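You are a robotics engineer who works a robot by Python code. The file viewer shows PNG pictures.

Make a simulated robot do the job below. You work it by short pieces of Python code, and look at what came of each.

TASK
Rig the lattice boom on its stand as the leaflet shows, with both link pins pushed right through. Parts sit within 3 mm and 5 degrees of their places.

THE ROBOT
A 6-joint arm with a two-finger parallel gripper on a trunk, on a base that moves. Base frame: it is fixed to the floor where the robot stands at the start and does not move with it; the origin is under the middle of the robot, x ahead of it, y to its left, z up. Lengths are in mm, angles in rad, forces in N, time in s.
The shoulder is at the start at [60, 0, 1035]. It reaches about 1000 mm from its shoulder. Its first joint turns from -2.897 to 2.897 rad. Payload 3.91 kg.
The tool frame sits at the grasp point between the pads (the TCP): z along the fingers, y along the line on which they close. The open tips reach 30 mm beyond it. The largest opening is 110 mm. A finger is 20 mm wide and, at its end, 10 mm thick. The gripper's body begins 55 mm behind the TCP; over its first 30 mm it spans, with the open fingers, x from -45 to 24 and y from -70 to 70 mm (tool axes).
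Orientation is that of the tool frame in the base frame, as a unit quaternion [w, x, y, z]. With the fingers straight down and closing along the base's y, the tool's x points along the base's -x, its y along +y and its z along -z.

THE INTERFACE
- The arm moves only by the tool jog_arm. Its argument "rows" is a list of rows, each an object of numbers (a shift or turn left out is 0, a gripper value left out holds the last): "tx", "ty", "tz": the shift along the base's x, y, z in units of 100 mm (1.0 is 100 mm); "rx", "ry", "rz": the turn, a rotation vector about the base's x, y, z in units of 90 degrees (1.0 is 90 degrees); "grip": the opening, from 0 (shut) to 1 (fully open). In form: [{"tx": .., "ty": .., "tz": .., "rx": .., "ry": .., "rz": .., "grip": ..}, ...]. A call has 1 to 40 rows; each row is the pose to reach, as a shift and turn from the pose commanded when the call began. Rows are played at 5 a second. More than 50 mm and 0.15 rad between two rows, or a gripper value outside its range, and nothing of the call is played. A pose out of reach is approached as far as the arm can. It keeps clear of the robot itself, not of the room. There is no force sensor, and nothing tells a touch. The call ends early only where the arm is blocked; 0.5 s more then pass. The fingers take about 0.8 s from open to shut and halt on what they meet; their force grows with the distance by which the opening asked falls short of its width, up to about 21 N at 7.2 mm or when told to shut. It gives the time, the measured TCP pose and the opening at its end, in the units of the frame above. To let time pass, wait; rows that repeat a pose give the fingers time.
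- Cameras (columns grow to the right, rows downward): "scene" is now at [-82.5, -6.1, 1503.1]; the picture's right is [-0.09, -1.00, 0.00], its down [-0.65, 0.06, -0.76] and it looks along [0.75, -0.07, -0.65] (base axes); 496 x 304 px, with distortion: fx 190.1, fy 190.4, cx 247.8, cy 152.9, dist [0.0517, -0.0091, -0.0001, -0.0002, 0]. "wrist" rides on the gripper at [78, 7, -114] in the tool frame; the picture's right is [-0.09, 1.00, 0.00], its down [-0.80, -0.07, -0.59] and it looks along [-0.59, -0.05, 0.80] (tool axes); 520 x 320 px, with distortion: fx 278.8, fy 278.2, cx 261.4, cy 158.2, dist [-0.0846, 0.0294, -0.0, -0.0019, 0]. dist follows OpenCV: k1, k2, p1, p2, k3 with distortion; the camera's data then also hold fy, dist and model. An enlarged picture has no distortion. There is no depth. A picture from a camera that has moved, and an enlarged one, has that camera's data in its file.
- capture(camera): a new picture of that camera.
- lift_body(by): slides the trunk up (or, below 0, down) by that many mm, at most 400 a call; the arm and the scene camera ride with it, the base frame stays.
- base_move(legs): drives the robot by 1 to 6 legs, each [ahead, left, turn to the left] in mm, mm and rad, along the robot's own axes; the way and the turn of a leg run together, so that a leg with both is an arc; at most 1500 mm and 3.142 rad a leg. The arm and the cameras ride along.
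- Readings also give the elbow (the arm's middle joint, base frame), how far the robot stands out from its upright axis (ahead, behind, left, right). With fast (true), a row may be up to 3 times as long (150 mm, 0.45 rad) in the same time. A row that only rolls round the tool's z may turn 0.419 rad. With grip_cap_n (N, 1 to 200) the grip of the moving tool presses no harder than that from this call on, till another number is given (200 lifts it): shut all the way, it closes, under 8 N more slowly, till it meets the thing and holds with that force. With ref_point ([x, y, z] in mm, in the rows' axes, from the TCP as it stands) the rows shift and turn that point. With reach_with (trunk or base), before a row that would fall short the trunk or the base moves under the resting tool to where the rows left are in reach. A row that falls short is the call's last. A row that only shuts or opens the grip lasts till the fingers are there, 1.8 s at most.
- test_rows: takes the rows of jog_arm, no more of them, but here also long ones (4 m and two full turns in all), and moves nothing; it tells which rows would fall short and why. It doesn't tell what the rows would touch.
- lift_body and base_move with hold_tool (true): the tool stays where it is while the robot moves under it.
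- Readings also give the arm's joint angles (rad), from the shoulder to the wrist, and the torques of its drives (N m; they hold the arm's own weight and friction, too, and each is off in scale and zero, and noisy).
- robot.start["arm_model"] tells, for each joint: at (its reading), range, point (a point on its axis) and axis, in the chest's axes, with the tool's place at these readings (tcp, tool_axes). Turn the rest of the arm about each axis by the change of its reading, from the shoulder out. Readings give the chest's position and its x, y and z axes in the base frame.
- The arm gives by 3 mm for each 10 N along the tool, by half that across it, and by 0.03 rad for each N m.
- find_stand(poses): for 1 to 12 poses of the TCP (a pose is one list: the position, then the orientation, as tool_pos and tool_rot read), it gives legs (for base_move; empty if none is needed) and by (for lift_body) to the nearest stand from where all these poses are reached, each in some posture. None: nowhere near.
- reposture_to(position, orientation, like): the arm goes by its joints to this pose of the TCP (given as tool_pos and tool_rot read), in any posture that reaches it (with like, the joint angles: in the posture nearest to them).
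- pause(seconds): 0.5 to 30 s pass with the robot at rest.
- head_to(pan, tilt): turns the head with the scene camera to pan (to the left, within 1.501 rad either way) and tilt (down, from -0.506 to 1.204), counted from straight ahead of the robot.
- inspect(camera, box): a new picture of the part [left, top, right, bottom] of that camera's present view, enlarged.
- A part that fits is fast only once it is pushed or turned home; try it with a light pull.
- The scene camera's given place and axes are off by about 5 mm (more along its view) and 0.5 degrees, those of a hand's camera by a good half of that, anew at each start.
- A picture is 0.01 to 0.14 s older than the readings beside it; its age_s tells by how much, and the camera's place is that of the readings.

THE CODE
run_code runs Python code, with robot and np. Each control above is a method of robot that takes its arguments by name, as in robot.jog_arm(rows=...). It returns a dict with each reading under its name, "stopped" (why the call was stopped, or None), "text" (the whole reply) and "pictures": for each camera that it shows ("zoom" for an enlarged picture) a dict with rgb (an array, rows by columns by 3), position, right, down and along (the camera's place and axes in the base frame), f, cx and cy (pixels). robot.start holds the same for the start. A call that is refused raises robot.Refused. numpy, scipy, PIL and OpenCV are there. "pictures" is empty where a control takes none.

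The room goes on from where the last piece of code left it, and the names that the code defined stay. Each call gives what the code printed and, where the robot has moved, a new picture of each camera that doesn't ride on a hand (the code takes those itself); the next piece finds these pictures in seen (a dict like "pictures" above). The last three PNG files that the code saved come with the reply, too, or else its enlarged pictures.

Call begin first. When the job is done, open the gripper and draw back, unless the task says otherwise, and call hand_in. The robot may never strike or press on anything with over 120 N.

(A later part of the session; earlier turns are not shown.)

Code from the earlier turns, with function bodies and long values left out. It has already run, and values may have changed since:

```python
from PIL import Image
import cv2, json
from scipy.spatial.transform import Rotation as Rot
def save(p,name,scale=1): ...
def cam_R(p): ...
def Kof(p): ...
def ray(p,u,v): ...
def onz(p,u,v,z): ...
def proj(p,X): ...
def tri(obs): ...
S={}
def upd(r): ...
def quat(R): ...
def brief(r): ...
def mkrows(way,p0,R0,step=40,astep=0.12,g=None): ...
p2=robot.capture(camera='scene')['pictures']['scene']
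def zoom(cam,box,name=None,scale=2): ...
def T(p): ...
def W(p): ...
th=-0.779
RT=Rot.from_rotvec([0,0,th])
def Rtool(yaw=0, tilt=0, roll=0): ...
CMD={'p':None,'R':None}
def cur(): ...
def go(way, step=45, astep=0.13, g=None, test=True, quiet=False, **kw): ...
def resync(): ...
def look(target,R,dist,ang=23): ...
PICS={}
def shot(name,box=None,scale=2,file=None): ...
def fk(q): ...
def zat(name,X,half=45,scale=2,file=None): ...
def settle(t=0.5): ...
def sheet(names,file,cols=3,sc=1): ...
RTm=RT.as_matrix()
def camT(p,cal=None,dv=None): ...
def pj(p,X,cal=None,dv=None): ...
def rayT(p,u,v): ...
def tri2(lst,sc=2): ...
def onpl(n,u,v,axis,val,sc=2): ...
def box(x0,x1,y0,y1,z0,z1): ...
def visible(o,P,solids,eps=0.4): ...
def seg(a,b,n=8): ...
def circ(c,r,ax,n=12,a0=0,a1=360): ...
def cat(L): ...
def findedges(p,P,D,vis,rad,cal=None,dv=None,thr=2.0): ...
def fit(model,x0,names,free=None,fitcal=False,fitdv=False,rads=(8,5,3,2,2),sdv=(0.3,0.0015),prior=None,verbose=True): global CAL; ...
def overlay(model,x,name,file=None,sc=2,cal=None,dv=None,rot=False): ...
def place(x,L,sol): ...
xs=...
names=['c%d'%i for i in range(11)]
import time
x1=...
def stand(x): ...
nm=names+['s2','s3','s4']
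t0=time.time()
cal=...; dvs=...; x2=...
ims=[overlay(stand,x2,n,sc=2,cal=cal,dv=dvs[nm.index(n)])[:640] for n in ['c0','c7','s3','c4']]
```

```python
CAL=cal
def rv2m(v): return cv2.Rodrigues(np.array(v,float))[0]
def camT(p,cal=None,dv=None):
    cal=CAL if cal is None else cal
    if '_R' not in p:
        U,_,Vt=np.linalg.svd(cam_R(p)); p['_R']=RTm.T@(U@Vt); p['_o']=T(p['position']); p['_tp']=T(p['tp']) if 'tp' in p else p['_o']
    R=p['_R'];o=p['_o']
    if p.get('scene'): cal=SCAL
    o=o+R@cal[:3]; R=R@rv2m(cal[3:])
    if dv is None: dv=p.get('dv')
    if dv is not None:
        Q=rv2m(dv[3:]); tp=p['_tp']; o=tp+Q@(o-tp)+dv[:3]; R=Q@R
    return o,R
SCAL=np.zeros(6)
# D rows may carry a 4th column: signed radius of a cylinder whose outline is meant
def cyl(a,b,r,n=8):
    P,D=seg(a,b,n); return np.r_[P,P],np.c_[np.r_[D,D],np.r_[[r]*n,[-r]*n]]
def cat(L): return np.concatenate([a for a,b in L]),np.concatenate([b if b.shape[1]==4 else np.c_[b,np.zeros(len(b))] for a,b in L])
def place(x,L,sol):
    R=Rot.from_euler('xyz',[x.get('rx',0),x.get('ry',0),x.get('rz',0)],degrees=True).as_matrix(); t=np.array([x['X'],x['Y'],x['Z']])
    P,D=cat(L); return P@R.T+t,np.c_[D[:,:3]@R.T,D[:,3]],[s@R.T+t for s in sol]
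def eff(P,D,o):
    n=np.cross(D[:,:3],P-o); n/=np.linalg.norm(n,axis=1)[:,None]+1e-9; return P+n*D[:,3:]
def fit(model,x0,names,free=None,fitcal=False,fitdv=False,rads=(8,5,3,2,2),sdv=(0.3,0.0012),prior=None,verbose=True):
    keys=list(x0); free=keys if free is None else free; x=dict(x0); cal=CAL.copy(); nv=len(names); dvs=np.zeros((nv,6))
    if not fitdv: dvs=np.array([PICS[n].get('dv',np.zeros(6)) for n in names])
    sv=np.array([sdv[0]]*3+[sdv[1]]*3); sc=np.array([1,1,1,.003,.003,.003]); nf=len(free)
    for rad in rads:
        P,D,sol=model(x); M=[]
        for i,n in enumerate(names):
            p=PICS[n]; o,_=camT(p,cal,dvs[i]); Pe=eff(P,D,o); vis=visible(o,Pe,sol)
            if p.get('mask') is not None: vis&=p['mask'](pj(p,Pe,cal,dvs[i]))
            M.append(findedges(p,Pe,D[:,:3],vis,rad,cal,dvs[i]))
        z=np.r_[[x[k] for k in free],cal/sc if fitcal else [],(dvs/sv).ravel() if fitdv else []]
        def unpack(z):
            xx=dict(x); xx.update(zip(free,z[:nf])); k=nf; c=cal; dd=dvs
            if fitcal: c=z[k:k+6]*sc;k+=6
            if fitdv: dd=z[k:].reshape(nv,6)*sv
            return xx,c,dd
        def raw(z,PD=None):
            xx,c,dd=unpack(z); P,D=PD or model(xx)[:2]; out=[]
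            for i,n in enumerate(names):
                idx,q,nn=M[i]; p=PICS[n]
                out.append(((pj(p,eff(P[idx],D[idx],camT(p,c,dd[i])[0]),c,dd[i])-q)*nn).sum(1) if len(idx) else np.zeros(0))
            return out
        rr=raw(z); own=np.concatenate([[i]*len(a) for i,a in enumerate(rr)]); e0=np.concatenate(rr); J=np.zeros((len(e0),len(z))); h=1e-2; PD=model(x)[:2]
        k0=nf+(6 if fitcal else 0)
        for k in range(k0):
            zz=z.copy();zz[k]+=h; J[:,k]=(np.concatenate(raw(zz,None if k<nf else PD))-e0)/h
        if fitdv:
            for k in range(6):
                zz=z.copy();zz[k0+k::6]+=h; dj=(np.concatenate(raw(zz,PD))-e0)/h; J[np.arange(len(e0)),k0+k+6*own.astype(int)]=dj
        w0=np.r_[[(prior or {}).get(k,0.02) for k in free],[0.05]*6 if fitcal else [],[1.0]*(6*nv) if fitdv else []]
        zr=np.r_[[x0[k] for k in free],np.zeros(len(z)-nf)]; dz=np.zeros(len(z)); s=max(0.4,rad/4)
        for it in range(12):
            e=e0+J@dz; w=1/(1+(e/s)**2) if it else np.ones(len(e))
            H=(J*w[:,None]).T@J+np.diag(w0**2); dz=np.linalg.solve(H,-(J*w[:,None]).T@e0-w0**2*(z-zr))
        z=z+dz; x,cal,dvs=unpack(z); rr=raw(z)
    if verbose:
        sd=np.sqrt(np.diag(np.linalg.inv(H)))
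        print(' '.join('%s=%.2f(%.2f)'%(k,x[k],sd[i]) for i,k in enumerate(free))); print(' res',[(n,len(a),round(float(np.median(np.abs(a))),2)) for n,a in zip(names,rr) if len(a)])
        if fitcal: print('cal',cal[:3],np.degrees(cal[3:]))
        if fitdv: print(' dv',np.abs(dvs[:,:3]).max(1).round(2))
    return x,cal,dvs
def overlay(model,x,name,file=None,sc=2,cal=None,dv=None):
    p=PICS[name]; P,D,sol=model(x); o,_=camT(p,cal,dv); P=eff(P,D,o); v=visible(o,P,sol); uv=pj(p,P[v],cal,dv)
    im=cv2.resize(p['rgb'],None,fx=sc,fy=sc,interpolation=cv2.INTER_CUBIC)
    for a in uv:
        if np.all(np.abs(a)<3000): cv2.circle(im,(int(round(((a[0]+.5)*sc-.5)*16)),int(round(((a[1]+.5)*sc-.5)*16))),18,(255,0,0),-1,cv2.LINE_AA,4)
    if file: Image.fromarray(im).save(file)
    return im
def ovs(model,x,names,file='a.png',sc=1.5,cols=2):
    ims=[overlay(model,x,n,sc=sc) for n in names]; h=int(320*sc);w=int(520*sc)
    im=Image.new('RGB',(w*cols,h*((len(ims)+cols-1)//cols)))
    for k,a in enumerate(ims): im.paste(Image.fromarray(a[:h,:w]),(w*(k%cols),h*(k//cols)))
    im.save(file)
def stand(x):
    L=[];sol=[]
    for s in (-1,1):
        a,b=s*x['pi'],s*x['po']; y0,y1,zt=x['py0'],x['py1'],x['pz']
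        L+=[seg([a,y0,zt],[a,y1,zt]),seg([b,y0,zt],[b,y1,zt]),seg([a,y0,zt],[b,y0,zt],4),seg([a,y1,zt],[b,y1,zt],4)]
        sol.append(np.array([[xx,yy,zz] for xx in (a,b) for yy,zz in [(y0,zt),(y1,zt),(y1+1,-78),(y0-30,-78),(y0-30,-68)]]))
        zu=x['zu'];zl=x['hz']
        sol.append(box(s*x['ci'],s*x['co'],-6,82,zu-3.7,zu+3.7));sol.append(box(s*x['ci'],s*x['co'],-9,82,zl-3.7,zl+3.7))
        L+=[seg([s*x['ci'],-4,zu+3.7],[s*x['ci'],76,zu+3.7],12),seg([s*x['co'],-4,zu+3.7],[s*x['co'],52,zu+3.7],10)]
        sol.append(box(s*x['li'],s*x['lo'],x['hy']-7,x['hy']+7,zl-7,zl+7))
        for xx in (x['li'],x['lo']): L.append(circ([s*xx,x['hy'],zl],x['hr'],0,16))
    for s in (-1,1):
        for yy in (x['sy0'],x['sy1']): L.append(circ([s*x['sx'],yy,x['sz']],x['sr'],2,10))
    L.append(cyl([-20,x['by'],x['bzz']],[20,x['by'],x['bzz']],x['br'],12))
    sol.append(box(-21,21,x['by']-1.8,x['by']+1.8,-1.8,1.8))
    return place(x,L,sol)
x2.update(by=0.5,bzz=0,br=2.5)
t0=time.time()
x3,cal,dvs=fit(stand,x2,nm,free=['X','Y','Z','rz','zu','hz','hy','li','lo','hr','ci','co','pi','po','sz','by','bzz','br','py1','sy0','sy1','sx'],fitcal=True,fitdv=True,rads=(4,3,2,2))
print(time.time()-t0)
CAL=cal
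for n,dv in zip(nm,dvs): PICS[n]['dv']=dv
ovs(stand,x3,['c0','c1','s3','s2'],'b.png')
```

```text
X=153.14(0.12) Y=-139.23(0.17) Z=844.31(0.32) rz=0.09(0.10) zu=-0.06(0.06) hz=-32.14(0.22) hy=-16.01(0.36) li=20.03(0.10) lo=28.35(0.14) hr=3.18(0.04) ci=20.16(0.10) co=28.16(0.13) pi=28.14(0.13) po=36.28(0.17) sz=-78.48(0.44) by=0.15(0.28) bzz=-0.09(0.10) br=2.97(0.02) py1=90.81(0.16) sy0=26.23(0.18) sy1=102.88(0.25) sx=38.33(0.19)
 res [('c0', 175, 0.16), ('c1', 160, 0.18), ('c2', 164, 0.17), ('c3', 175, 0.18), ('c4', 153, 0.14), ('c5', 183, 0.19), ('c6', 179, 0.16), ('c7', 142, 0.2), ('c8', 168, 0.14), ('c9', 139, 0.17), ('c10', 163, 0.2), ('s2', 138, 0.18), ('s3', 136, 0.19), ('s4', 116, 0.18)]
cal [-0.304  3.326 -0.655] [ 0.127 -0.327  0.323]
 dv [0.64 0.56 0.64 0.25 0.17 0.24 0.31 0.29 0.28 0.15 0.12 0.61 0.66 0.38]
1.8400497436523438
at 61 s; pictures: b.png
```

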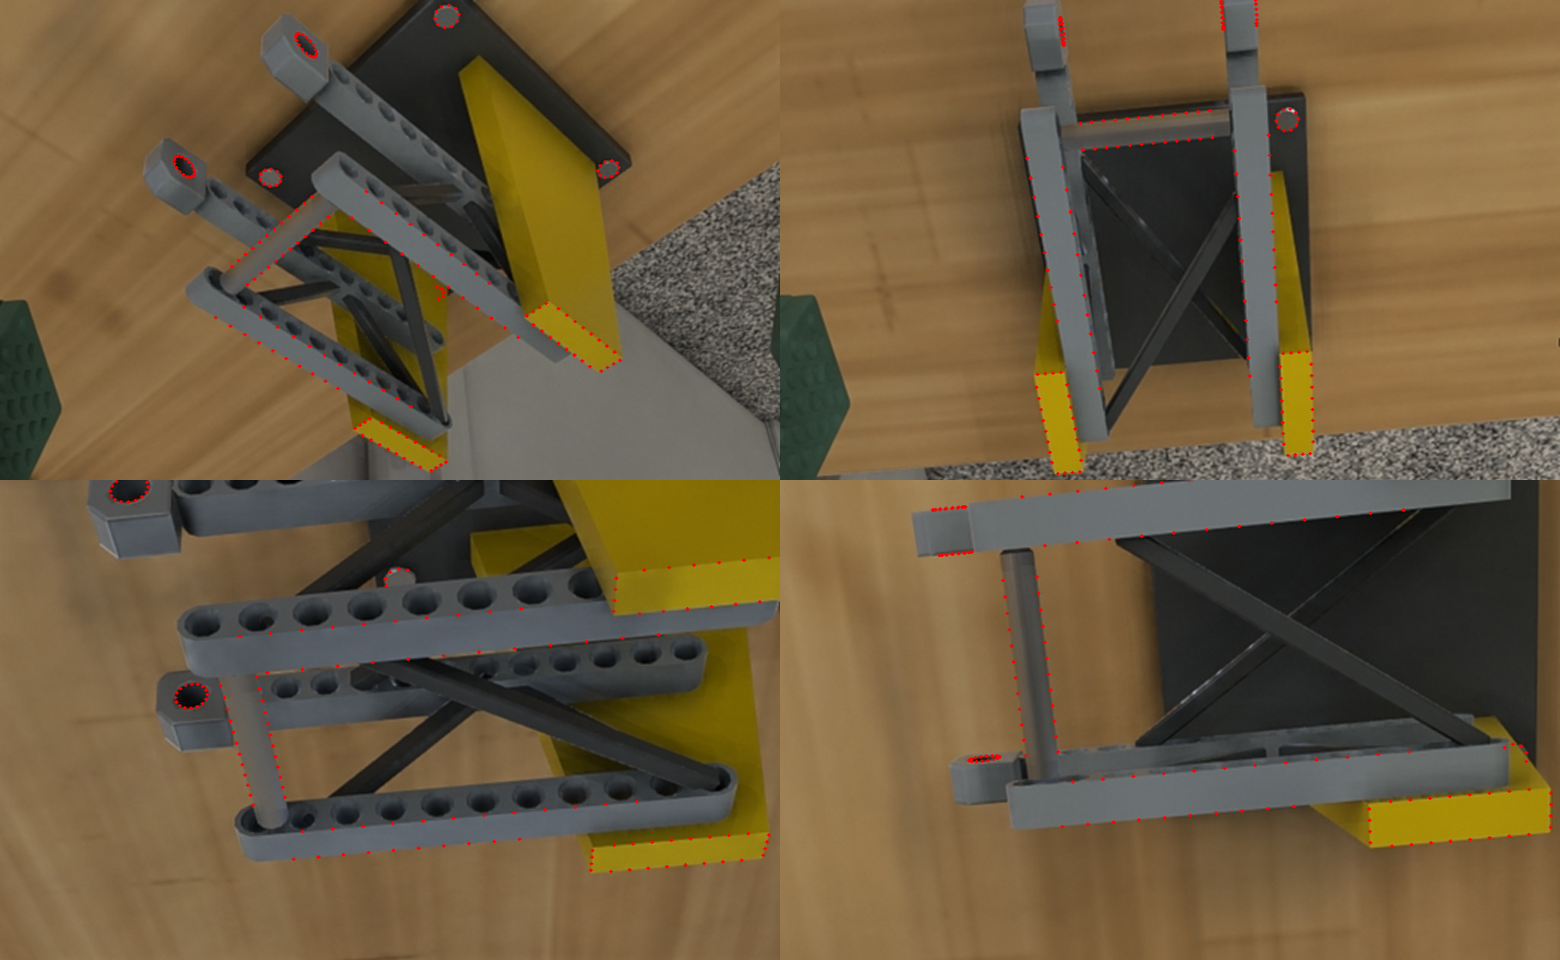

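```python
x4=dict(x3); x4.update(pi=28,po=36,sx=38,hz=-32,hy=-16,by=0,bzz=0,zu=0,ci=20.05,co=27.95)
for n in nm: PICS[n].pop('dv',None)
x4,cal,dvs=fit(stand,x4,nm,free=['X','Y','Z','rz','rx','ry','li','lo','hr','sz','br','py0','py1','pz','sy0','sy1'] if x4.update(rx=0,ry=0) is None else None,fitcal=True,fitdv=True,rads=(3,2,2))
x4.update(rx=0,ry=0)
x4,cal,dvs=fit(stand,x4,nm,free=['X','Y','Z','rz','li','lo','hr','sz','br','py0','py1','pz','sy0','sy1'],fitcal=True,fitdv=True,rads=(3,2,2))
CAL=cal; XS=dict(x4)
for n,dv in zip(nm,dvs): PICS[n]['dv']=dv
print(dvs[:,:3].std(0),np.degrees(dvs[:,3:].std(0)))
print(S['r']['text'])
```

```text
X=153.17(0.12) Y=-138.87(0.11) Z=844.14(0.30) rz=0.10(0.11) rx=-0.06(0.07) ry=-0.01(0.04) li=19.91(0.03) lo=28.15(0.05) hr=3.16(0.04) sz=-77.81(0.15) br=2.96(0.02) py0=57.95(0.06) py1=90.06(0.07) pz=7.07(0.07) sy0=26.00(0.10) sy1=102.10(0.16)
 res [('c0', 176, 0.17), ('c1', 162, 0.2), ('c2', 164, 0.21), ('c3', 175, 0.19), ('c4', 154, 0.19), ('c5', 182, 0.19), ('c6', 178, 0.17), ('c7', 142, 0.16), ('c8', 167, 0.14), ('c9', 139, 0.19), ('c10', 163, 0.21), ('s2', 138, 0.17), ('s3', 135, 0.18), ('s4', 116, 0.13)]
cal [-0.279  2.818  1.178] [ 0.112 -0.332  0.314]
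 dv [0.62 0.56 0.59 0.29 0.15 0.21 0.33 0.31 0.31 0.2  0.13 0.65 0.6  0.26]
X=153.15(0.12) Y=-138.86(0.11) Z=844.12(0.30) rz=0.07(0.10) li=19.92(0.03) lo=28.15(0.05) hr=3.16(0.04) sz=-77.83(0.15) br=2.96(0.02) py0=57.96(0.05) py1=90.06(0.07) pz=7.04(0.05) sy0=25.92(0.07) sy1=102.01(0.13)
 res [('c0', 176, 0.17), ('c1', 162, 0.21), ('c2', 164, 0.22), ('c3', 175, 0.2), ('c4', 153, 0.19), ('c5', 182, 0.19), ('c6', 178, 0.17), ('c7', 142, 0.17), ('c8', 167, 0.13), ('c9', 139, 0.19), ('c10', 163, 0.21), ('s2', 138, 0.17), ('s3', 132, 0.18), ('s4', 116, 0.13)]
cal [-0.232  2.845  1.185] [ 0.118 -0.348  0.348]
 dv [0.63 0.56 0.6  0.28 0.15 0.21 0.33 0.3  0.31 0.19 0.13 0.65 0.6  0.25]
[0.318 0.306 0.264] [0.033 0.037 0.029]
t: 60.5
tool_pos: [1143.9, 380.8, 977.4]
tool_rot: [-0.08, 0.901, 0.376, 0.199]
gripper_width: 109.9
joint angles: [-0.372, 0.808, 0.0, 1.133, 0.461, 1.084, 1.726]
joint torques: [-0.9, -22.55, -0.94, -7.62, -0.4, 0.11, -0.07]
elbow: [826.8, 499.7, 1367.0]
trunk travel left (down, up): [-450.0, 90.0]
robot x, y, heading: [534.8, 657.9, -0.799]
stands out: [696.0, 280.0, 285.0, 280.0]
chest position: [535.8, 658.9, 1035.0]
chest axes: [[0.6965, -0.7176, -0.0015], [0.7176, 0.6965, -0.0007], [0.0016, -0.0006, 1.0]]
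head pan, tilt: [0.0, 0.698]
at 61 s; pictures: none, as the robot has not moved
```

```python
CMD['p']=CMD['p']+RT.apply([-1.3,-2.6,0])
go([([60,-200,1080],Rtool(-45,0)),([40,-300,1110],Rtool(0,0))])
def drive_to(X,Y,hd=0.0):
    r=settle(); x,y,h=r['robot x, y, heading']; tg=W([X,Y,0]); d=Rot.from_euler('z',-h).apply(tg-[x,y,0])
    legs=[[float(d[0]),float(d[1]),0.0]]
    dh=float(th+hd-h)
    if abs(dh)>0.03: legs.append([0,0,dh])
    r=upd(robot.base_move(legs=legs)); resync(); r=settle()
    x,y,h=r['robot x, y, heading']; print('base',T([x,y,0]),h-th,r['stopped'],'tool',T(S['p']))
drive_to(-440,-1000)
```

```text
at [  40.4 -300.  1109.2] err [ 0.4 -0.  -0.8] [ 0.13 -0.32  0.22] w 109.9 stop None q [-0.307, 0.393, 0.0, 1.428, 0.003, 1.316, 0.281]
base [ -441.176 -1017.2       0.   ] -0.018000000000000016 None tool [  72.543 -951.684 1108.6  ]
at 69 s; pictures: scene
```

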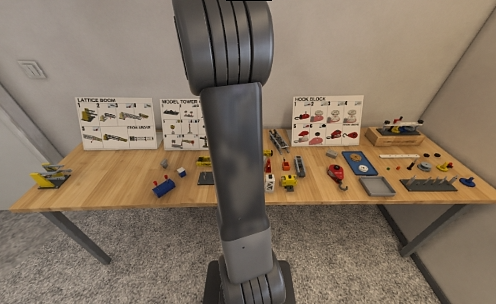

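```python
print('leg foot',T(onz(p2,690/2,503/2,0)))
drive_to(-330,-1120)
go(([300,-1190,1090],Rtool(0,0))); settle(); shot('m0')
```

```text
leg foot [   71.505 -1108.568    -0.   ]
base [ -332.538 -1123.963     0.   ] -0.02400000000000002 None tool [  182.307 -1059.303  1109.2  ]
at [  297.6 -1194.1  1090. ] err [-2.4 -4.1  0. ] [-0.04  0.11 -0.03] w 109.9 stop None q [-0.016, 0.667, 0.0, 1.07, 0.0, 1.407, -0.01]
at 74 s; pictures: scene, m0.png
```

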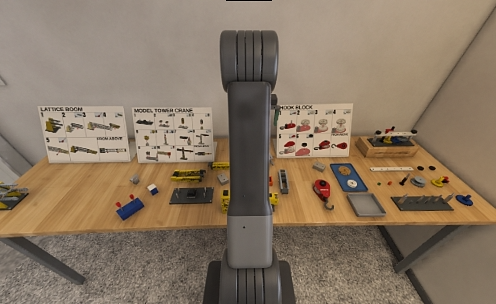

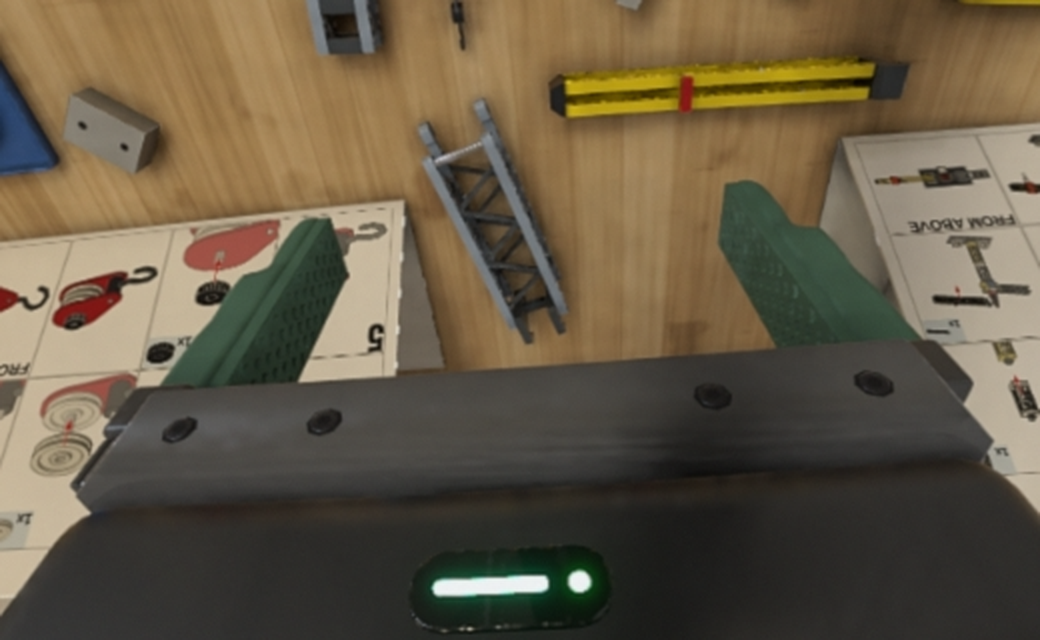

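```python
for n,uv,z in [('lugR',(425,130),768),('lugL',(482,107),768),('barR',(436,163),800),('barL',(484,143),800),('hookR',(527,338),805),('hookL',(560,328),805),('leaf3 corner',(404,201),760),('leaf3 back',(443,366),760),('leaf2 corner',(840,138),760),('jib end',(551,95),780)]:
    print(n,onpl('m0',*uv,2,z))
resync()
C=[470,-1222,790]
for i,(y,t,ro,dd) in enumerate([(20,0,0,340),(20,15,0,320)]):
    tgt=look(C,Rtool(y,t,ro),dd); print(tgt[0])
ps=robot.capture(camera='scene')['pictures']['scene']
print('leaf3 top corner',T(tri([(ps,277.5,103.5),(p2,799/2,184/2)])[0]))
print('leaf3 bot corner',T(tri([(ps,276.5,157),(p2,793/2,284/2)])[0]))
print('leaf2 top corner',T(tri([(ps,211.5,107.5),(p2,682/2,191/2)])[0]))
```

```text
lugR [  354.76 -1279.73   768.  ]
lugL [  341.57 -1232.69   768.  ]
barR [  370.92 -1269.67   800.  ]
barL [  359.27 -1231.61   800.  ]
hookR [  540.78 -1216.9    805.  ]
hookL [  532.16 -1186.23   805.  ]
leaf3 corner [  416.13 -1311.53   760.  ]
leaf3 back [  605.59 -1312.08   760.  ]
leaf2 corner [ 392.59 -944.27  760.  ]
jib end [  334.53 -1179.61   780.  ]
[  416.305 -1234.531   988.722]
[  381.562 -1248.028   952.034]
leaf3 top corner [  579.483 -1313.053  1023.57 ]
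leaf3 bot corner [  396.748 -1306.085   782.264]
leaf2 top corner [ 544.091 -947.257 1023.101]
at 74 s; pictures: none, as the robot has not moved
```

```python
go([([100,-1300,1120],Rtool(0,0)),([60,-1560,1120],Rtool(-30,0))],g=0.68); settle()
robot.head_to(pan=-0.75,tilt=0.45)
def szat(name,X,half=45,scale=2,file=None):
    p=robot.capture(camera='scene')['pictures']['scene']; u,v=proj(p,W(X))[0]
    hw=half;hh=half*304/496
    u=np.clip(u,hw,496-hw);v=np.clip(v,hh,304-hh)
    p=robot.inspect(camera='scene',box=[float(u-hw),float(v-hh),float(u+hw),float(v+hh)])['pictures']['zoom']; p['scene']=True; PICS[name]=p
    if scale: save(p,file or name+'.png',scale)
    return p
szat('g1',cur()[0]+[0,0,90],100)
```

```text
at [   61.5 -1556.1  1119.4] err [ 1.5  3.9 -0.6] [-0.13  0.1  -0.  ] w 75.2 stop None q [0.763, 0.572, 0.0, 1.134, -0.002, 1.433, -0.264]
at 79 s; pictures: scene, g1.png
```

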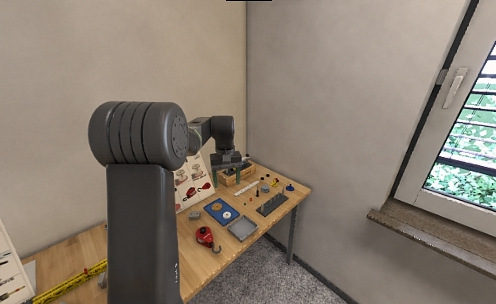

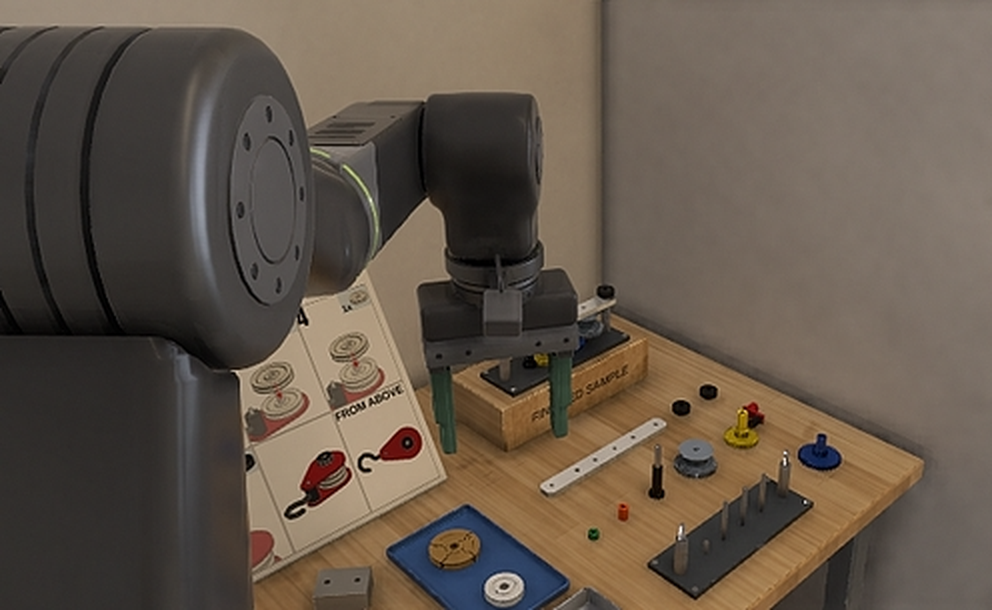

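```python
robot.head_to(pan=0.0,tilt=0.7)
go([([100,-1300,1120],Rtool(0,0)),([330,-1235,1020],Rtool(16,0))],g=0.75); settle(); print(cur()[0])
for ax,dd in [(1,1),(1,1),(1,1),(1,-1),(1,-1),(1,-1),(0,1),(0,1),(0,-1),(0,-1),(2,1),(2,-1),(2,-1)]:
    p=T(CMD['p']); p[ax]+=dd; r=go((p,Rtool(16,0)),quiet=True,test=False); a=cur()[0]-p; settle(); print(ax,dd,a.round(1),(cur()[0]-p).round(1),S['r']['t'])
```

```text
at [  329.4 -1229.7  1019.1] err [-0.6  5.3 -0.9] [ 0.04  0.16 -0.08] w 83.0 stop None q [0.04, 0.805, 0.0, 1.037, 0.0, 1.299, -0.344]
[  329.997 -1229.25   1017.4  ]
1 1 [-0.4  5.3 -1.4] [-0.4  5.2 -1.2] 85.7
1 1 [-0.8  5.3 -1. ] [-0.8  5.4 -1.1] 86.9
1 1 [-2.4  4.   0.8] [-2.3  4.   0.7] 87.8
1 -1 [-1.7  1.9 -0.8] [-1.1  4.7 -1.7] 89.0
1 -1 [-1.1  5.6 -1.6] [-1.1  5.5 -1.4] 89.7
1 -1 [-2.5  4.  -1. ] [-2.5  4.  -1.1] 90.7
0 1 [-3.5  4.  -1. ] [-3.5  3.9 -0.9] 91.7
0 1 [-1.   4.6  0. ] [-1.   4.6  0.1] 92.6
0 -1 [-1.4  3.1 -0.1] [-1.4  3.1 -0.2] 93.6
0 -1 [-3.7  4.8 -1.5] [-3.7  4.5 -1.2] 94.5
2 1 [-2.1  4.8 -0.3] [-1.6  5.7  0.9] 95.5
2 -1 [-2.2  4.8  1. ] [-2.3  4.8  1. ] 96.4
2 -1 [-2.   5.2  0.3] [-1.9  5.1  0.4] 97.5
at 98 s; pictures: scene
```

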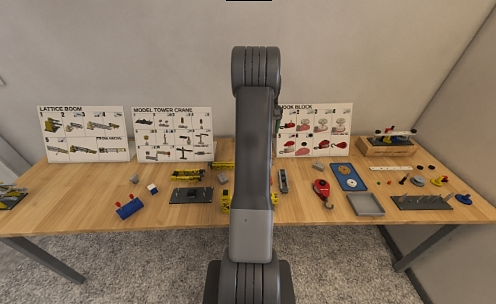

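```python
Xp=np.array([365,-1250,800.])
def gray(p): return cv2.cvtColor(p['rgb'],cv2.COLOR_RGB2GRAY).astype(np.float32)
p=robot.capture(camera='wrist')['pictures']['wrist']; u,v=pj(p,Xp)[0]; print(u,v); v=max(v,32); bx=[float(u-50),float(v-31),float(u+50),float(v+31)]
ref=shot('t0',bx,scale=0); u0=pj(ref,Xp)[0]; pc0=T(CMD['p']); pm0=cur()[0]
o0,R0=camT(ref); k=ref['f']/((Xp-o0)@R0)[2]
c=np.clip(u0,[60,60],[460,260]).astype(int); tpl=gray(ref)[c[1]-50:c[1]+50,c[0]-50:c[0]+50]
def locate(p):
    m=cv2.matchTemplate(gray(p),tpl,cv2.TM_CCOEFF_NORMED); _,_,_,(i,j)=cv2.minMaxLoc(m)
    f=lambda a,b,c:0.5*(a-c)/(a-2*b+c); return np.array([i+f(*m[j,i-1:i+2])+50,j+f(*m[j-1:j+2,i])+50])-c
for ax,dd in [(1,1),(1,1),(1,1),(1,-1),(1,-1),(1,-1),(0,1),(0,1),(0,-1),(0,-1),(1,0),(1,0)]:
    p=T(CMD['p']); p[ax]+=dd; r=go((p,Rtool(16,0)),quiet=True,test=False); settle(); q=shot('t1',bx,scale=0)
    cm=((Xp-(o0+p-pc0))@R0); cm=cm[:2]/cm[2]*ref['f']+[ref['cx'],ref['cy']]
    print(ax,dd,'cmd',((cm-u0)/k).round(2),'read',((pj(q,Xp)[0]-u0)/k).round(2),'seen',(locate(q)/k).round(2),'tcp',(cur()[0]-pm0).round(1))
```

```text
240.72579362027676 66.70965969132102
1 1 cmd [-0.99 -0.18] read [-0.91 -1.7 ] seen [-0.74 -0.46] tcp [1.  1.1 0.2]
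1 1 cmd [-1.98 -0.36] read [-0.91 -1.7 ] seen [-0.55 -0.47] tcp [1.  1.1 0.1]
1 1 cmd [-2.98 -0.54] read [-2.83  1.07] seen [-3.24 -0.48] tcp [0.9 2.8 0.4]
1 -1 cmd [-1.98 -0.36] read [-0.99 -1.52] seen [-1.11 -0.45] tcp [ 1.1  1.5 -1. ]
1 -1 cmd [-0.99 -0.18] read [0.44 1.1 ] seen [0.18 0.97] tcp [-0.1  0.4 -2.7]
1 -1 cmd [0. 0.] read [0.84 0.65] seen [0.48 0.49] tcp [-0.6 -0.7  0.2]
0 1 cmd [ 0.14 -0.99] read [-0.42 -2.07] seen [ 0.98 -1.18] tcp [ 1.6 -1.1 -0.4]
0 1 cmd [ 0.27 -1.98] read [ 2.06 -0.71] seen [ 1.03 -2.13] tcp [ 2.1 -0.9  1. ]
0 -1 cmd [ 0.14 -0.99] read [-0.09 -2.45] seen [-0.18 -1.43] tcp [1.5 0.1 0.4]
0 -1 cmd [0. 0.] read [ 0.14 -0.79] seen [0.34 0.74] tcp [ 0.4  0.6 -1.2]
1 0 cmd [0. 0.] read [ 0.13 -0.78] seen [0.48 0.74] tcp [ 0.4  0.6 -1.3]
1 0 cmd [0. 0.] read [ 0.12 -0.76] seen [0.61 0.73] tcp [ 0.4  0.6 -1.3]
at 109 s; pictures: scene, 197_zoom.png, 200_zoom.png, 203_zoom.png
```

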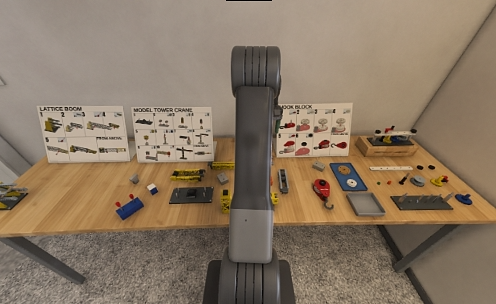

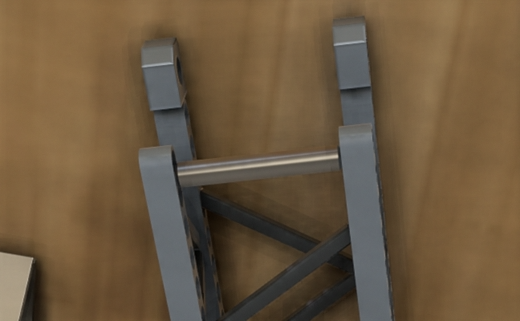

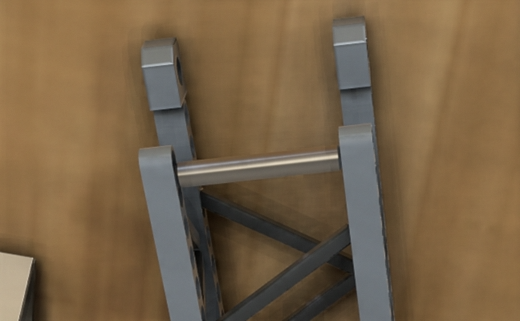

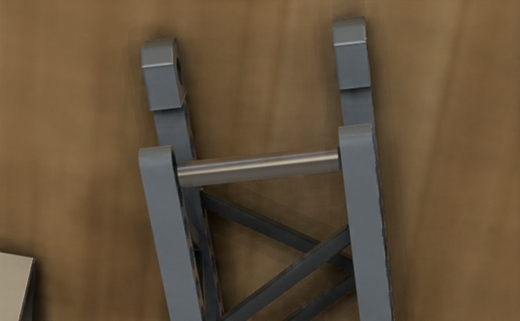

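```python
CMD['p']=CMD['p']+RT.apply([-1.8,4.6,-0.6])
_go=go
def go(way,adapt=0.25,**kw):
    r=_go(way,**kw)
    if CMD['p'] is not None and adapt:
        r=settle(); CMD['p']=CMD['p']+adapt*(S['p']-CMD['p']); CMD['R']=Rot.from_rotvec(adapt*(S['R']*CMD['R'].inv()).as_rotvec())*CMD['R']
    return r
C=[450,-1232,790];Hk=[520,-1207,790]
views=[(C,16,0,340,115),(Hk,0,20,290,70),(Hk,-45,20,280,70),(Hk,-74,30,280,70),(C,-74,20,330,120),(C,-30,30,320,115)]
for i,(c,y,t,dd,hf) in enumerate(views):
    tgt=look(c,Rtool(y,t),dd); print(i,tgt[0].round())
    try:
        go(tgt); zat('m%d'%(i+1),c,hf,scale=0)
    except RuntimeError: pass
def sheet(names,file,cols=3,sc=1):
    w=int(520*sc);h=int(320*sc)
    ims=[Image.fromarray(PICS[n]['rgb'][:320,:520]).resize((w,h),Image.LANCZOS) for n in names if n in PICS]
    im=Image.new('RGB',(w*cols,h*((len(ims)+cols-1)//cols)))
    for k,a in enumerate(ims): im.paste(a,(w*(k%cols),h*(k//cols)))
    im.save(file)
sheet(['m%d'%i for i in range(1,7)],'a.png',2,1.5)
```

```text
0 [  396. -1241.   989.]
at [  397.1 -1241.1   989.6] err [ 1.5 -0.4  0.9] [ 0.04  0.16 -0.22] w 83.0 stop None q [0.051, 0.991, 0.0, 0.766, 0.002, 1.384, -0.353]
1 [  435. -1202.   921.]
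at [  437.4 -1203.9   920.4] err [ 2.7 -1.5 -1.1] [ 0.11 -0.1   0.27] w 83.0 stop None q [-0.003, 1.0, 0.0, 0.998, 0.014, 0.792, -0.035]
2 [  467. -1149.   914.]
at [  465.9 -1147.2   914.8] err [-1.6  1.3  0.6] [-0.41 -0.22 -0.06] w 83.0 stop None q [-0.154, 1.114, 0.0, 0.843, -0.339, 0.99, 1.075]
3 [  497. -1111.   899.]
at [  496.3 -1110.9   897.7] err [-0.5 -0.1 -0.9] [ 0.02 -0.08  0.18] w 83.0 stop None q [-0.25, 1.325, 0.0, 0.517, -0.545, 1.309, 1.662]
4 [  425. -1122.   951.]
at [  425.6 -1121.7   952.1] err [0.7 0.4 1.4] [-0.06  0.06 -0.17] w 83.0 stop None q [-0.216, 1.052, 0.0, 0.857, -0.372, 1.222, 1.613]
5 [  340. -1162.   923.]
at [  339.5 -1160.6   921.3] err [-0.1  1.  -1.4] [0.18 0.14 0.13] w 83.0 stop None q [-0.141, 0.817, 0.0, 1.571, -0.777, 0.435, 1.299]
at 121 s; pictures: scene, a.png
```

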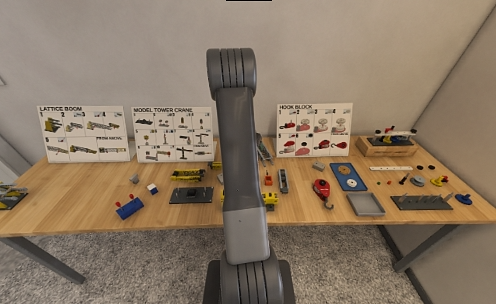

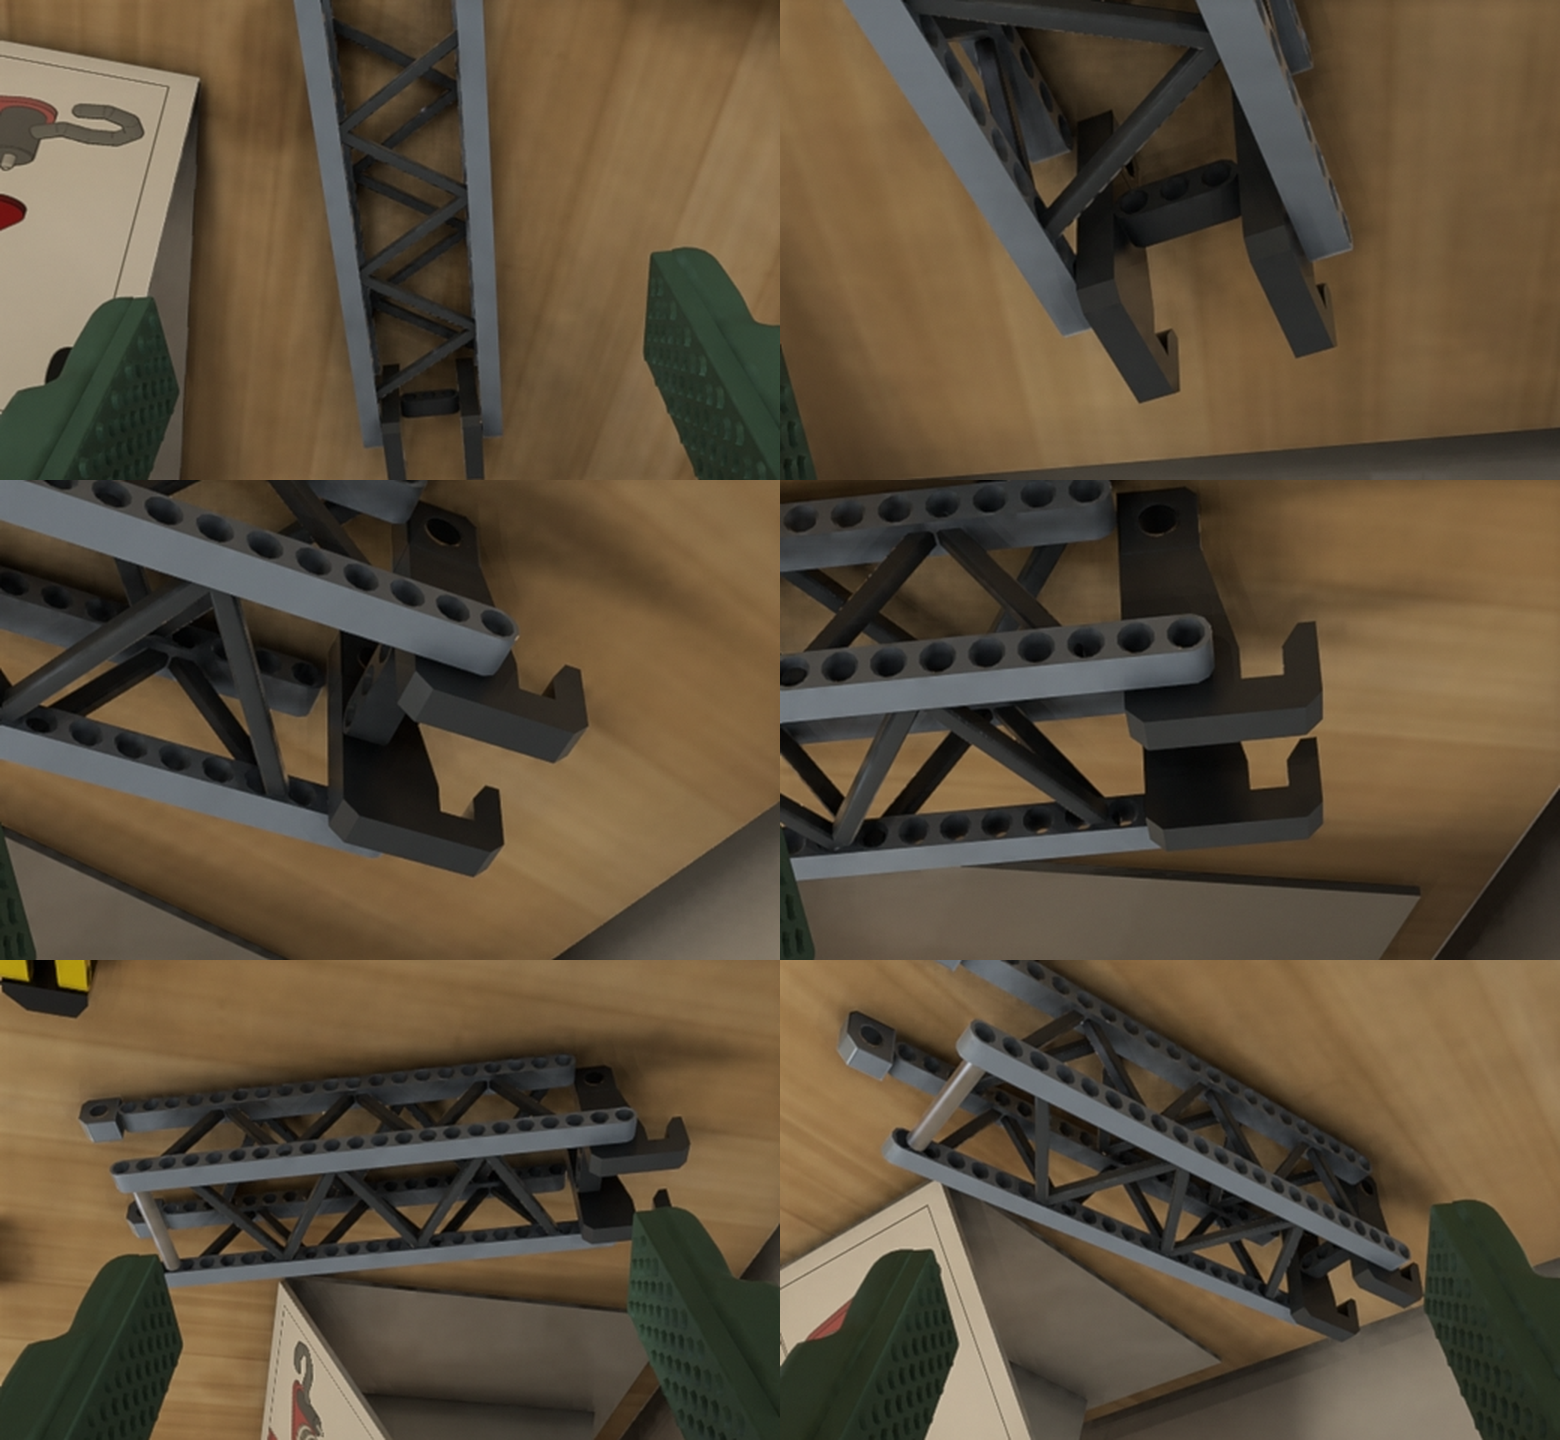

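```python
t=lambda l: tri2(l,1.5)
h1=t([('m4',378,40),('m3',443,52),('m5',594,118)]);print('plate hole',h1)
h2=t([('m5',98,151),('m6',90,76)]);print('lug hole',h2)
print('up chord first hole',t([('m4',409,153),('m3',497,143),('m5',624,155)]))
print('up chord last hole',t([('m5',121,208),('m6',197,71)]))
print('low chord first hole',t([('m4',307,12),('m5',564,100)]))
print('hook tip near',t([('m4',535,142),('m3',580,189),('m5',682,157)]))
print('hook tip far',t([('m4',536,258),('m3',498,309)]))
print('slot far r',t([('m4',508,305),('m3',463,339)]))
print('slot far l',t([('m4',470,309),('m3',440,332)]))
print('slot near l',t([('m4',461,198),('m3',517,211)]))
print('slot near r',t([('m4',504,195),('m3',544,217)]))
print('top far corner',t([('m4',526,358),('m3',475,396),('m2',361,402)]))
```

```text
plate hole (array([  513.53, -1185.82,   767.04]), [[0.4, 0.6], [-0.2, -0.7], [0.1, 0.0]])
lug hole (array([  342.82, -1239.34,   781.22]), [[-2.2, 35.3], [27.7, -38.3]])
up chord first hole (array([  515.35, -1177.02,   798.27]), [[-0.6, -0.1], [-0.7, 0.2], [0.6, -0.2]])
up chord last hole (array([  354.91, -1226.85,   796.55]), [[0.1, 1.1], [0.6, -1.4]])
low chord first hole (array([  500.33, -1180.29,   767.95]), [[-0.1, -0.1], [0.0, 0.1]])
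hook tip near (array([  537.34, -1178.76,   792.12]), [[0.5, 0.7], [-0.2, 0.3], [-0.2, -0.5]])
hook tip far (array([  546.1 , -1208.79,   792.07]), [[0.1, 0.1], [-0.0, -0.1]])
slot far r (array([  541.53, -1213.99,   798.88]), [[-0.5, -0.7], [0.3, 0.8]])
slot far l (array([  534.07, -1212.45,   801.97]), [[0.5, 0.8], [-0.3, -0.9]])
slot near l (array([  525.39, -1183.06,   801.51]), [[0.8, 1.1], [-0.3, -1.3]])
slot near r (array([  532.3 , -1183.1 ,   799.31]), [[-1.1, -1.5], [0.5, 1.7]])
top far corner (array([  545.38, -1216.64,   808.43]), [[1.1, -0.2], [-2.0, -0.6], [0.6, 0.9]])
at 121 s; pictures: none, as the robot has not moved
```

```python
def hookparts(x,L,sol):
    for s in (-1,1):
        a,b=s*x['hi'],s*x['ho']; zt=x['ht']
        for xx in (a,b):
            L+=[seg([xx,x['hb']+3,zt],[xx,x['hf']-3,zt],8),seg([xx,x['hf'],zt-3],[xx,x['hf'],x['htip']],5),
                seg([xx,x['s0'],x['st']],[xx,x['s1'],x['st']],3),seg([xx,x['s0'],x['st']],[xx,x['s0'],-2],3),seg([xx,x['s1'],x['st']],[xx,x['s1'],-2],3),
                circ([xx,x['phy'],x['phz']],x['phr'],0,12),seg([xx,x['hb'],-5],[xx,x['hb'],-36],6)]
        L.append(seg([a,x['hf']-x['hc'],zt],[b,x['hf']-x['hc'],zt],4))
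        pr=lambda pts:np.array([[xx,y,z] for xx in (a,b) for y,z in pts])
        sol+=[pr([(x['hb'],zt-3),(x['hb']+3,zt),(x['hf']-3,zt),(x['hf'],zt-3),(x['hf'],x['st']),(x['hb'],x['st'])]),
              pr([(x['hb'],x['st']+1),(x['s0'],x['st']+1),(x['s0'],-3),(-9,-38),(x['hb'],-38)]),pr([(x['s1'],x['st']+1),(x['hf'],x['st']+1),(x['hf'],x['htip']),(x['hf']-2,x['htip']),(x['s1'],-2)])]
def mid(x):
    L=[];sol=[];Ln=x['L']
    for s in (-1,1):
        ci,co=s*x['ci'],s*x['co']
        sol+=[box(ci,co,-Ln-6,-8,-3.7,3.7),box(ci,co,-Ln-9,-23.5,-35.7,-28.3),box(s*19.9,s*28.1,-Ln-23,-Ln-9,-39,-25)]
        for xx in (ci,co):
            L+=[seg([xx,-12,3.7],[xx,-90,3.7],10),seg([xx,-90,3.7],[xx,-Ln,3.7],10)]
            L.append(circ([xx,-Ln+x['ly'],-32],3.15,0,14))
            L.append(circ([xx,x['t0'],0],3.7,0,5,-70,70))
        L+=[seg([co,-12,-3.7],[co,-Ln,-3.7],16),seg([co,-28,-35.7],[co,-Ln,-35.7],16)]
    L.append(cyl([-20,-Ln,0],[20,-Ln,0],2.96,10)); sol.append(box(-21,21,-Ln-1.8,-Ln+1.8,-1.8,1.8))
    hookparts(x,L,sol)
    return place(x,L,sol)
xm=dict(X=534.8,Y=-1200.3,Z=798.5,rz=-72.73,rx=0,ry=0,L=176.5,ly=-16,ci=20.05,co=27.95,t0=-11.7,hi=11.8,ho=19.5,ht=10,hb=-23,hf=10,hc=3,htip=-6.5,s0=-3.6,s1=3.6,st=3,phy=-16,phz=-32,phr=3.15)
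nmm=['m%d'%i for i in range(1,7)]
SDV=(0.7,0.0015)
xm1,_,dvs=fit(mid,xm,nmm,free=['X','Y','Z','rz','rx','L'],fitdv=True,rads=(7,5,3),sdv=SDV)
xm1,_,dvs=fit(mid,xm1,nmm,free=[k for k in xm if k not in('ci','co','phy','phz')],fitdv=True,rads=(6,4,3,2),sdv=SDV)
for n,dv in zip(nmm,dvs): PICS[n]['dv']=dv
ovs(mid,xm1,nmm,'b.png')
```

```text
X=534.28(0.33) Y=-1200.62(0.32) Z=798.08(0.34) rz=-73.55(0.06) rx=-0.00(0.08) L=175.48(0.24)
 res [('m1', 198, 0.42), ('m2', 134, 0.44), ('m3', 152, 0.37), ('m4', 139, 0.3), ('m5', 250, 0.29), ('m6', 250, 0.25)]
 dv [0.44 0.52 0.52 0.18 0.2  0.44]
X=534.46(0.36) Y=-1200.31(0.33) Z=798.27(0.37) rz=-73.52(0.06) rx=-0.02(0.09) ry=0.06(0.07) L=175.90(0.27) ly=-15.93(0.20) t0=-12.96(0.17) hi=12.06(0.04) ho=19.40(0.04) ht=9.96(0.08) hb=-23.02(0.11) hf=8.93(0.11) hc=2.94(0.10) htip=-6.50(50.00) s0=-3.89(0.12) s1=3.05(0.12) st=3.12(0.12) phr=3.17(0.06)
 res [('m1', 191, 0.24), ('m2', 138, 0.12), ('m3', 153, 0.12), ('m4', 146, 0.17), ('m5', 240, 0.2), ('m6', 243, 0.18)]
 dv [0.37 0.13 0.37 0.15 0.4  0.45]
at 121 s; pictures: b.png
```

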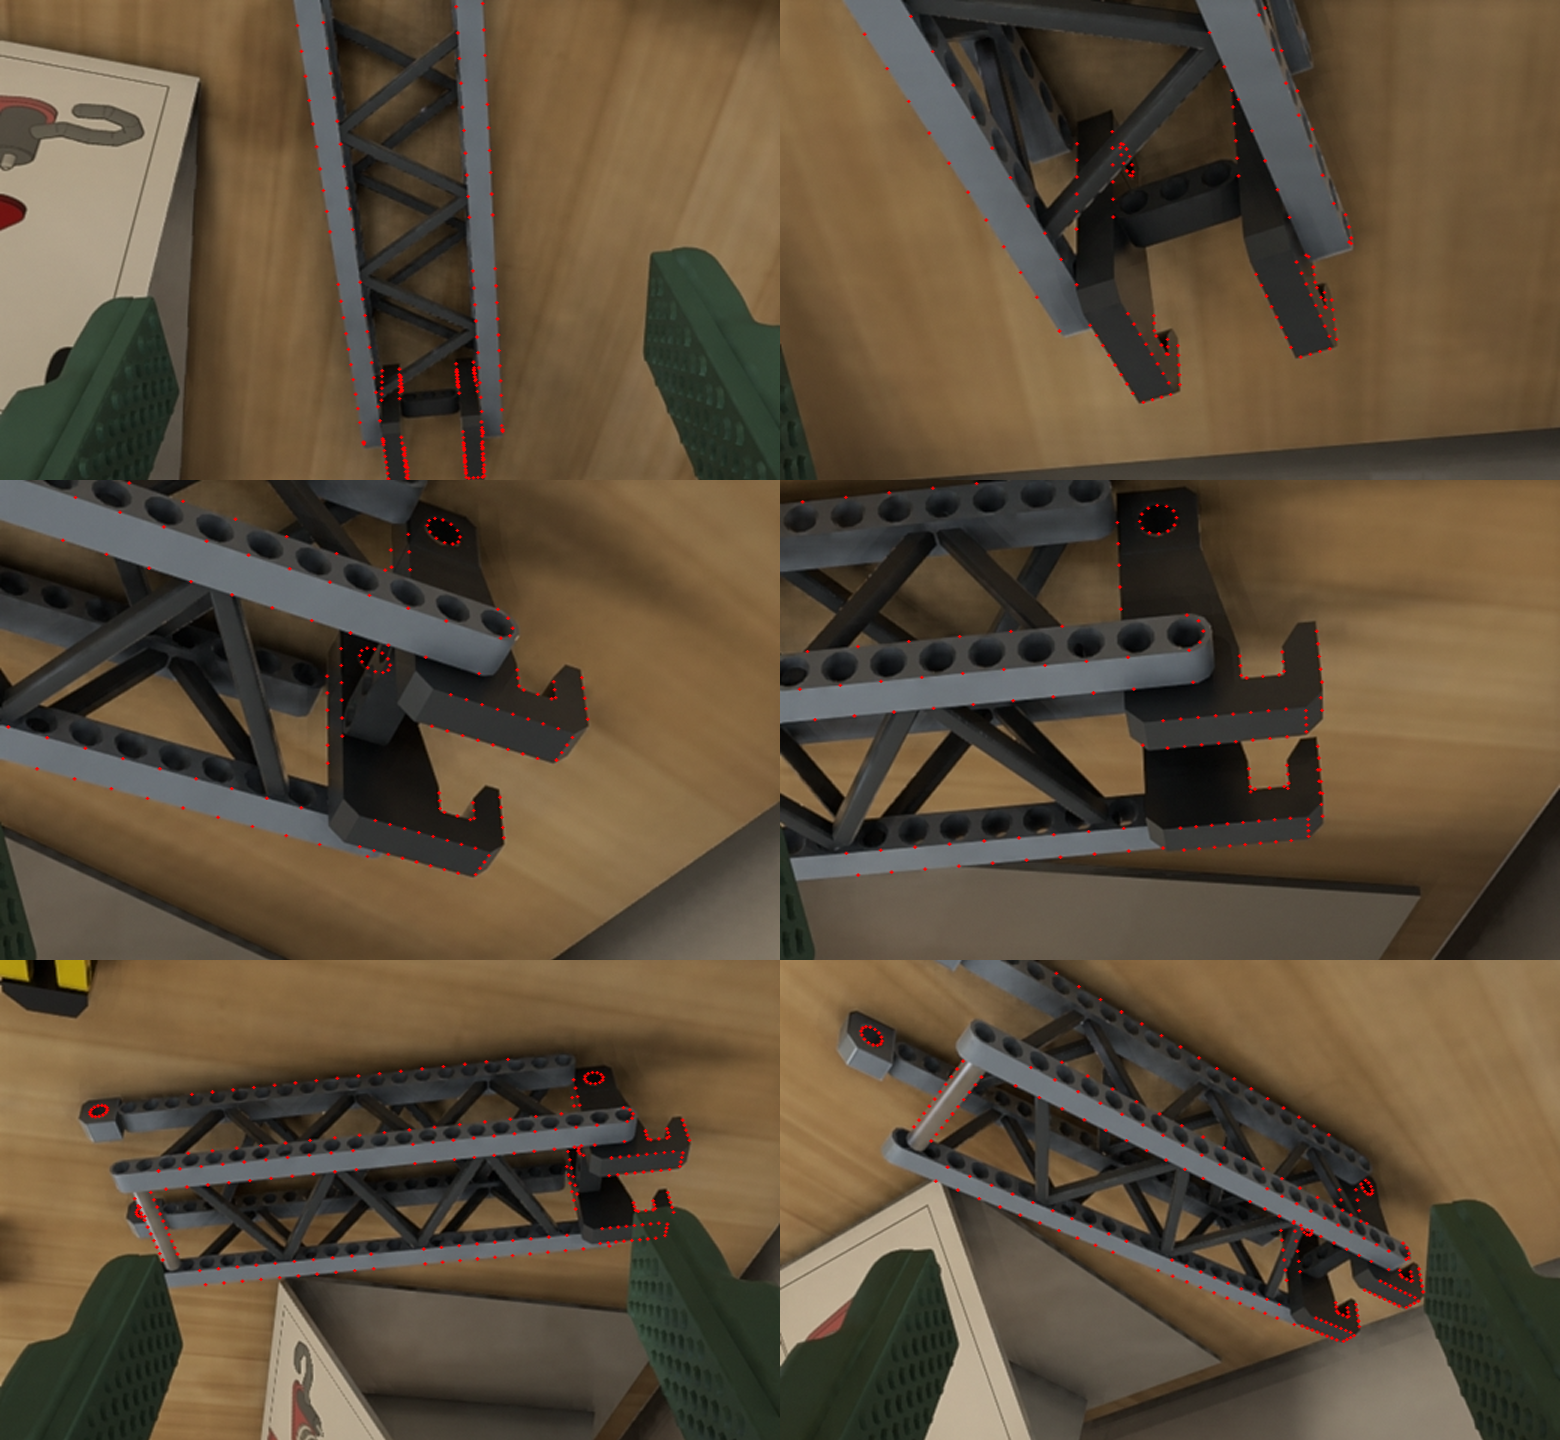

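```python
XM=dict(xm1); XM.update(L=176,ly=-16)
def pose(x): return np.array([x['X'],x['Y'],x['Z']]),Rot.from_euler('xyz',[x.get('rx',0),x.get('ry',0),x.get('rz',0)],degrees=True)
def setpose(x,t,R):
    y=dict(x); e=R.as_euler('xyz',degrees=True); y.update(X=t[0],Y=t[1],Z=t[2],rx=e[0],ry=e[1],rz=e[2]); return y
tM,RM=pose(XM)
Rg=Rtool(XM['rz']+90,25); zg=Rg.apply([0,0,1])
Gp=tM+RM.apply([0,-56,0])-16*zg; print(Gp)
go([(Gp-zg*60+[0,0,60],Rg)],g=0.74)
go([(Gp-zg*45+[0,0,5],Rg)])
shot('m7',[160,40,360,163+30],scale=0)
x,_,dv=fit(mid,XM,['m7'],free=['X','Y','Z','rz'],rads=(8,5,3,2))
overlay(mid,x,'m7','a.png')
shot('w',None,2,'b.png');
```

```text
[  474.278 -1218.117   812.795]
at [  450.2 -1226.4   927.3] err [ 0.2 -1.1  0.1] [-0.17  0.02 -0.1 ] w 81.0 stop None q [0.072, 1.014, 0.0, 0.934, 0.222, 0.796, -0.508]
at [  457.3 -1225.8   857.4] err [ 1.3 -2.3 -1.2] [-0.17  0.02 -0.1 ] w 81.0 stop None q [0.07, 1.119, 0.0, 0.929, 0.244, 0.698, -0.538]
X=534.81(0.42) Y=-1200.97(0.13) Z=798.76(0.23) rz=-73.47(0.07)
 res [('m7', 158, 0.22)]
at 125 s; pictures: scene, a.png, b.png
```

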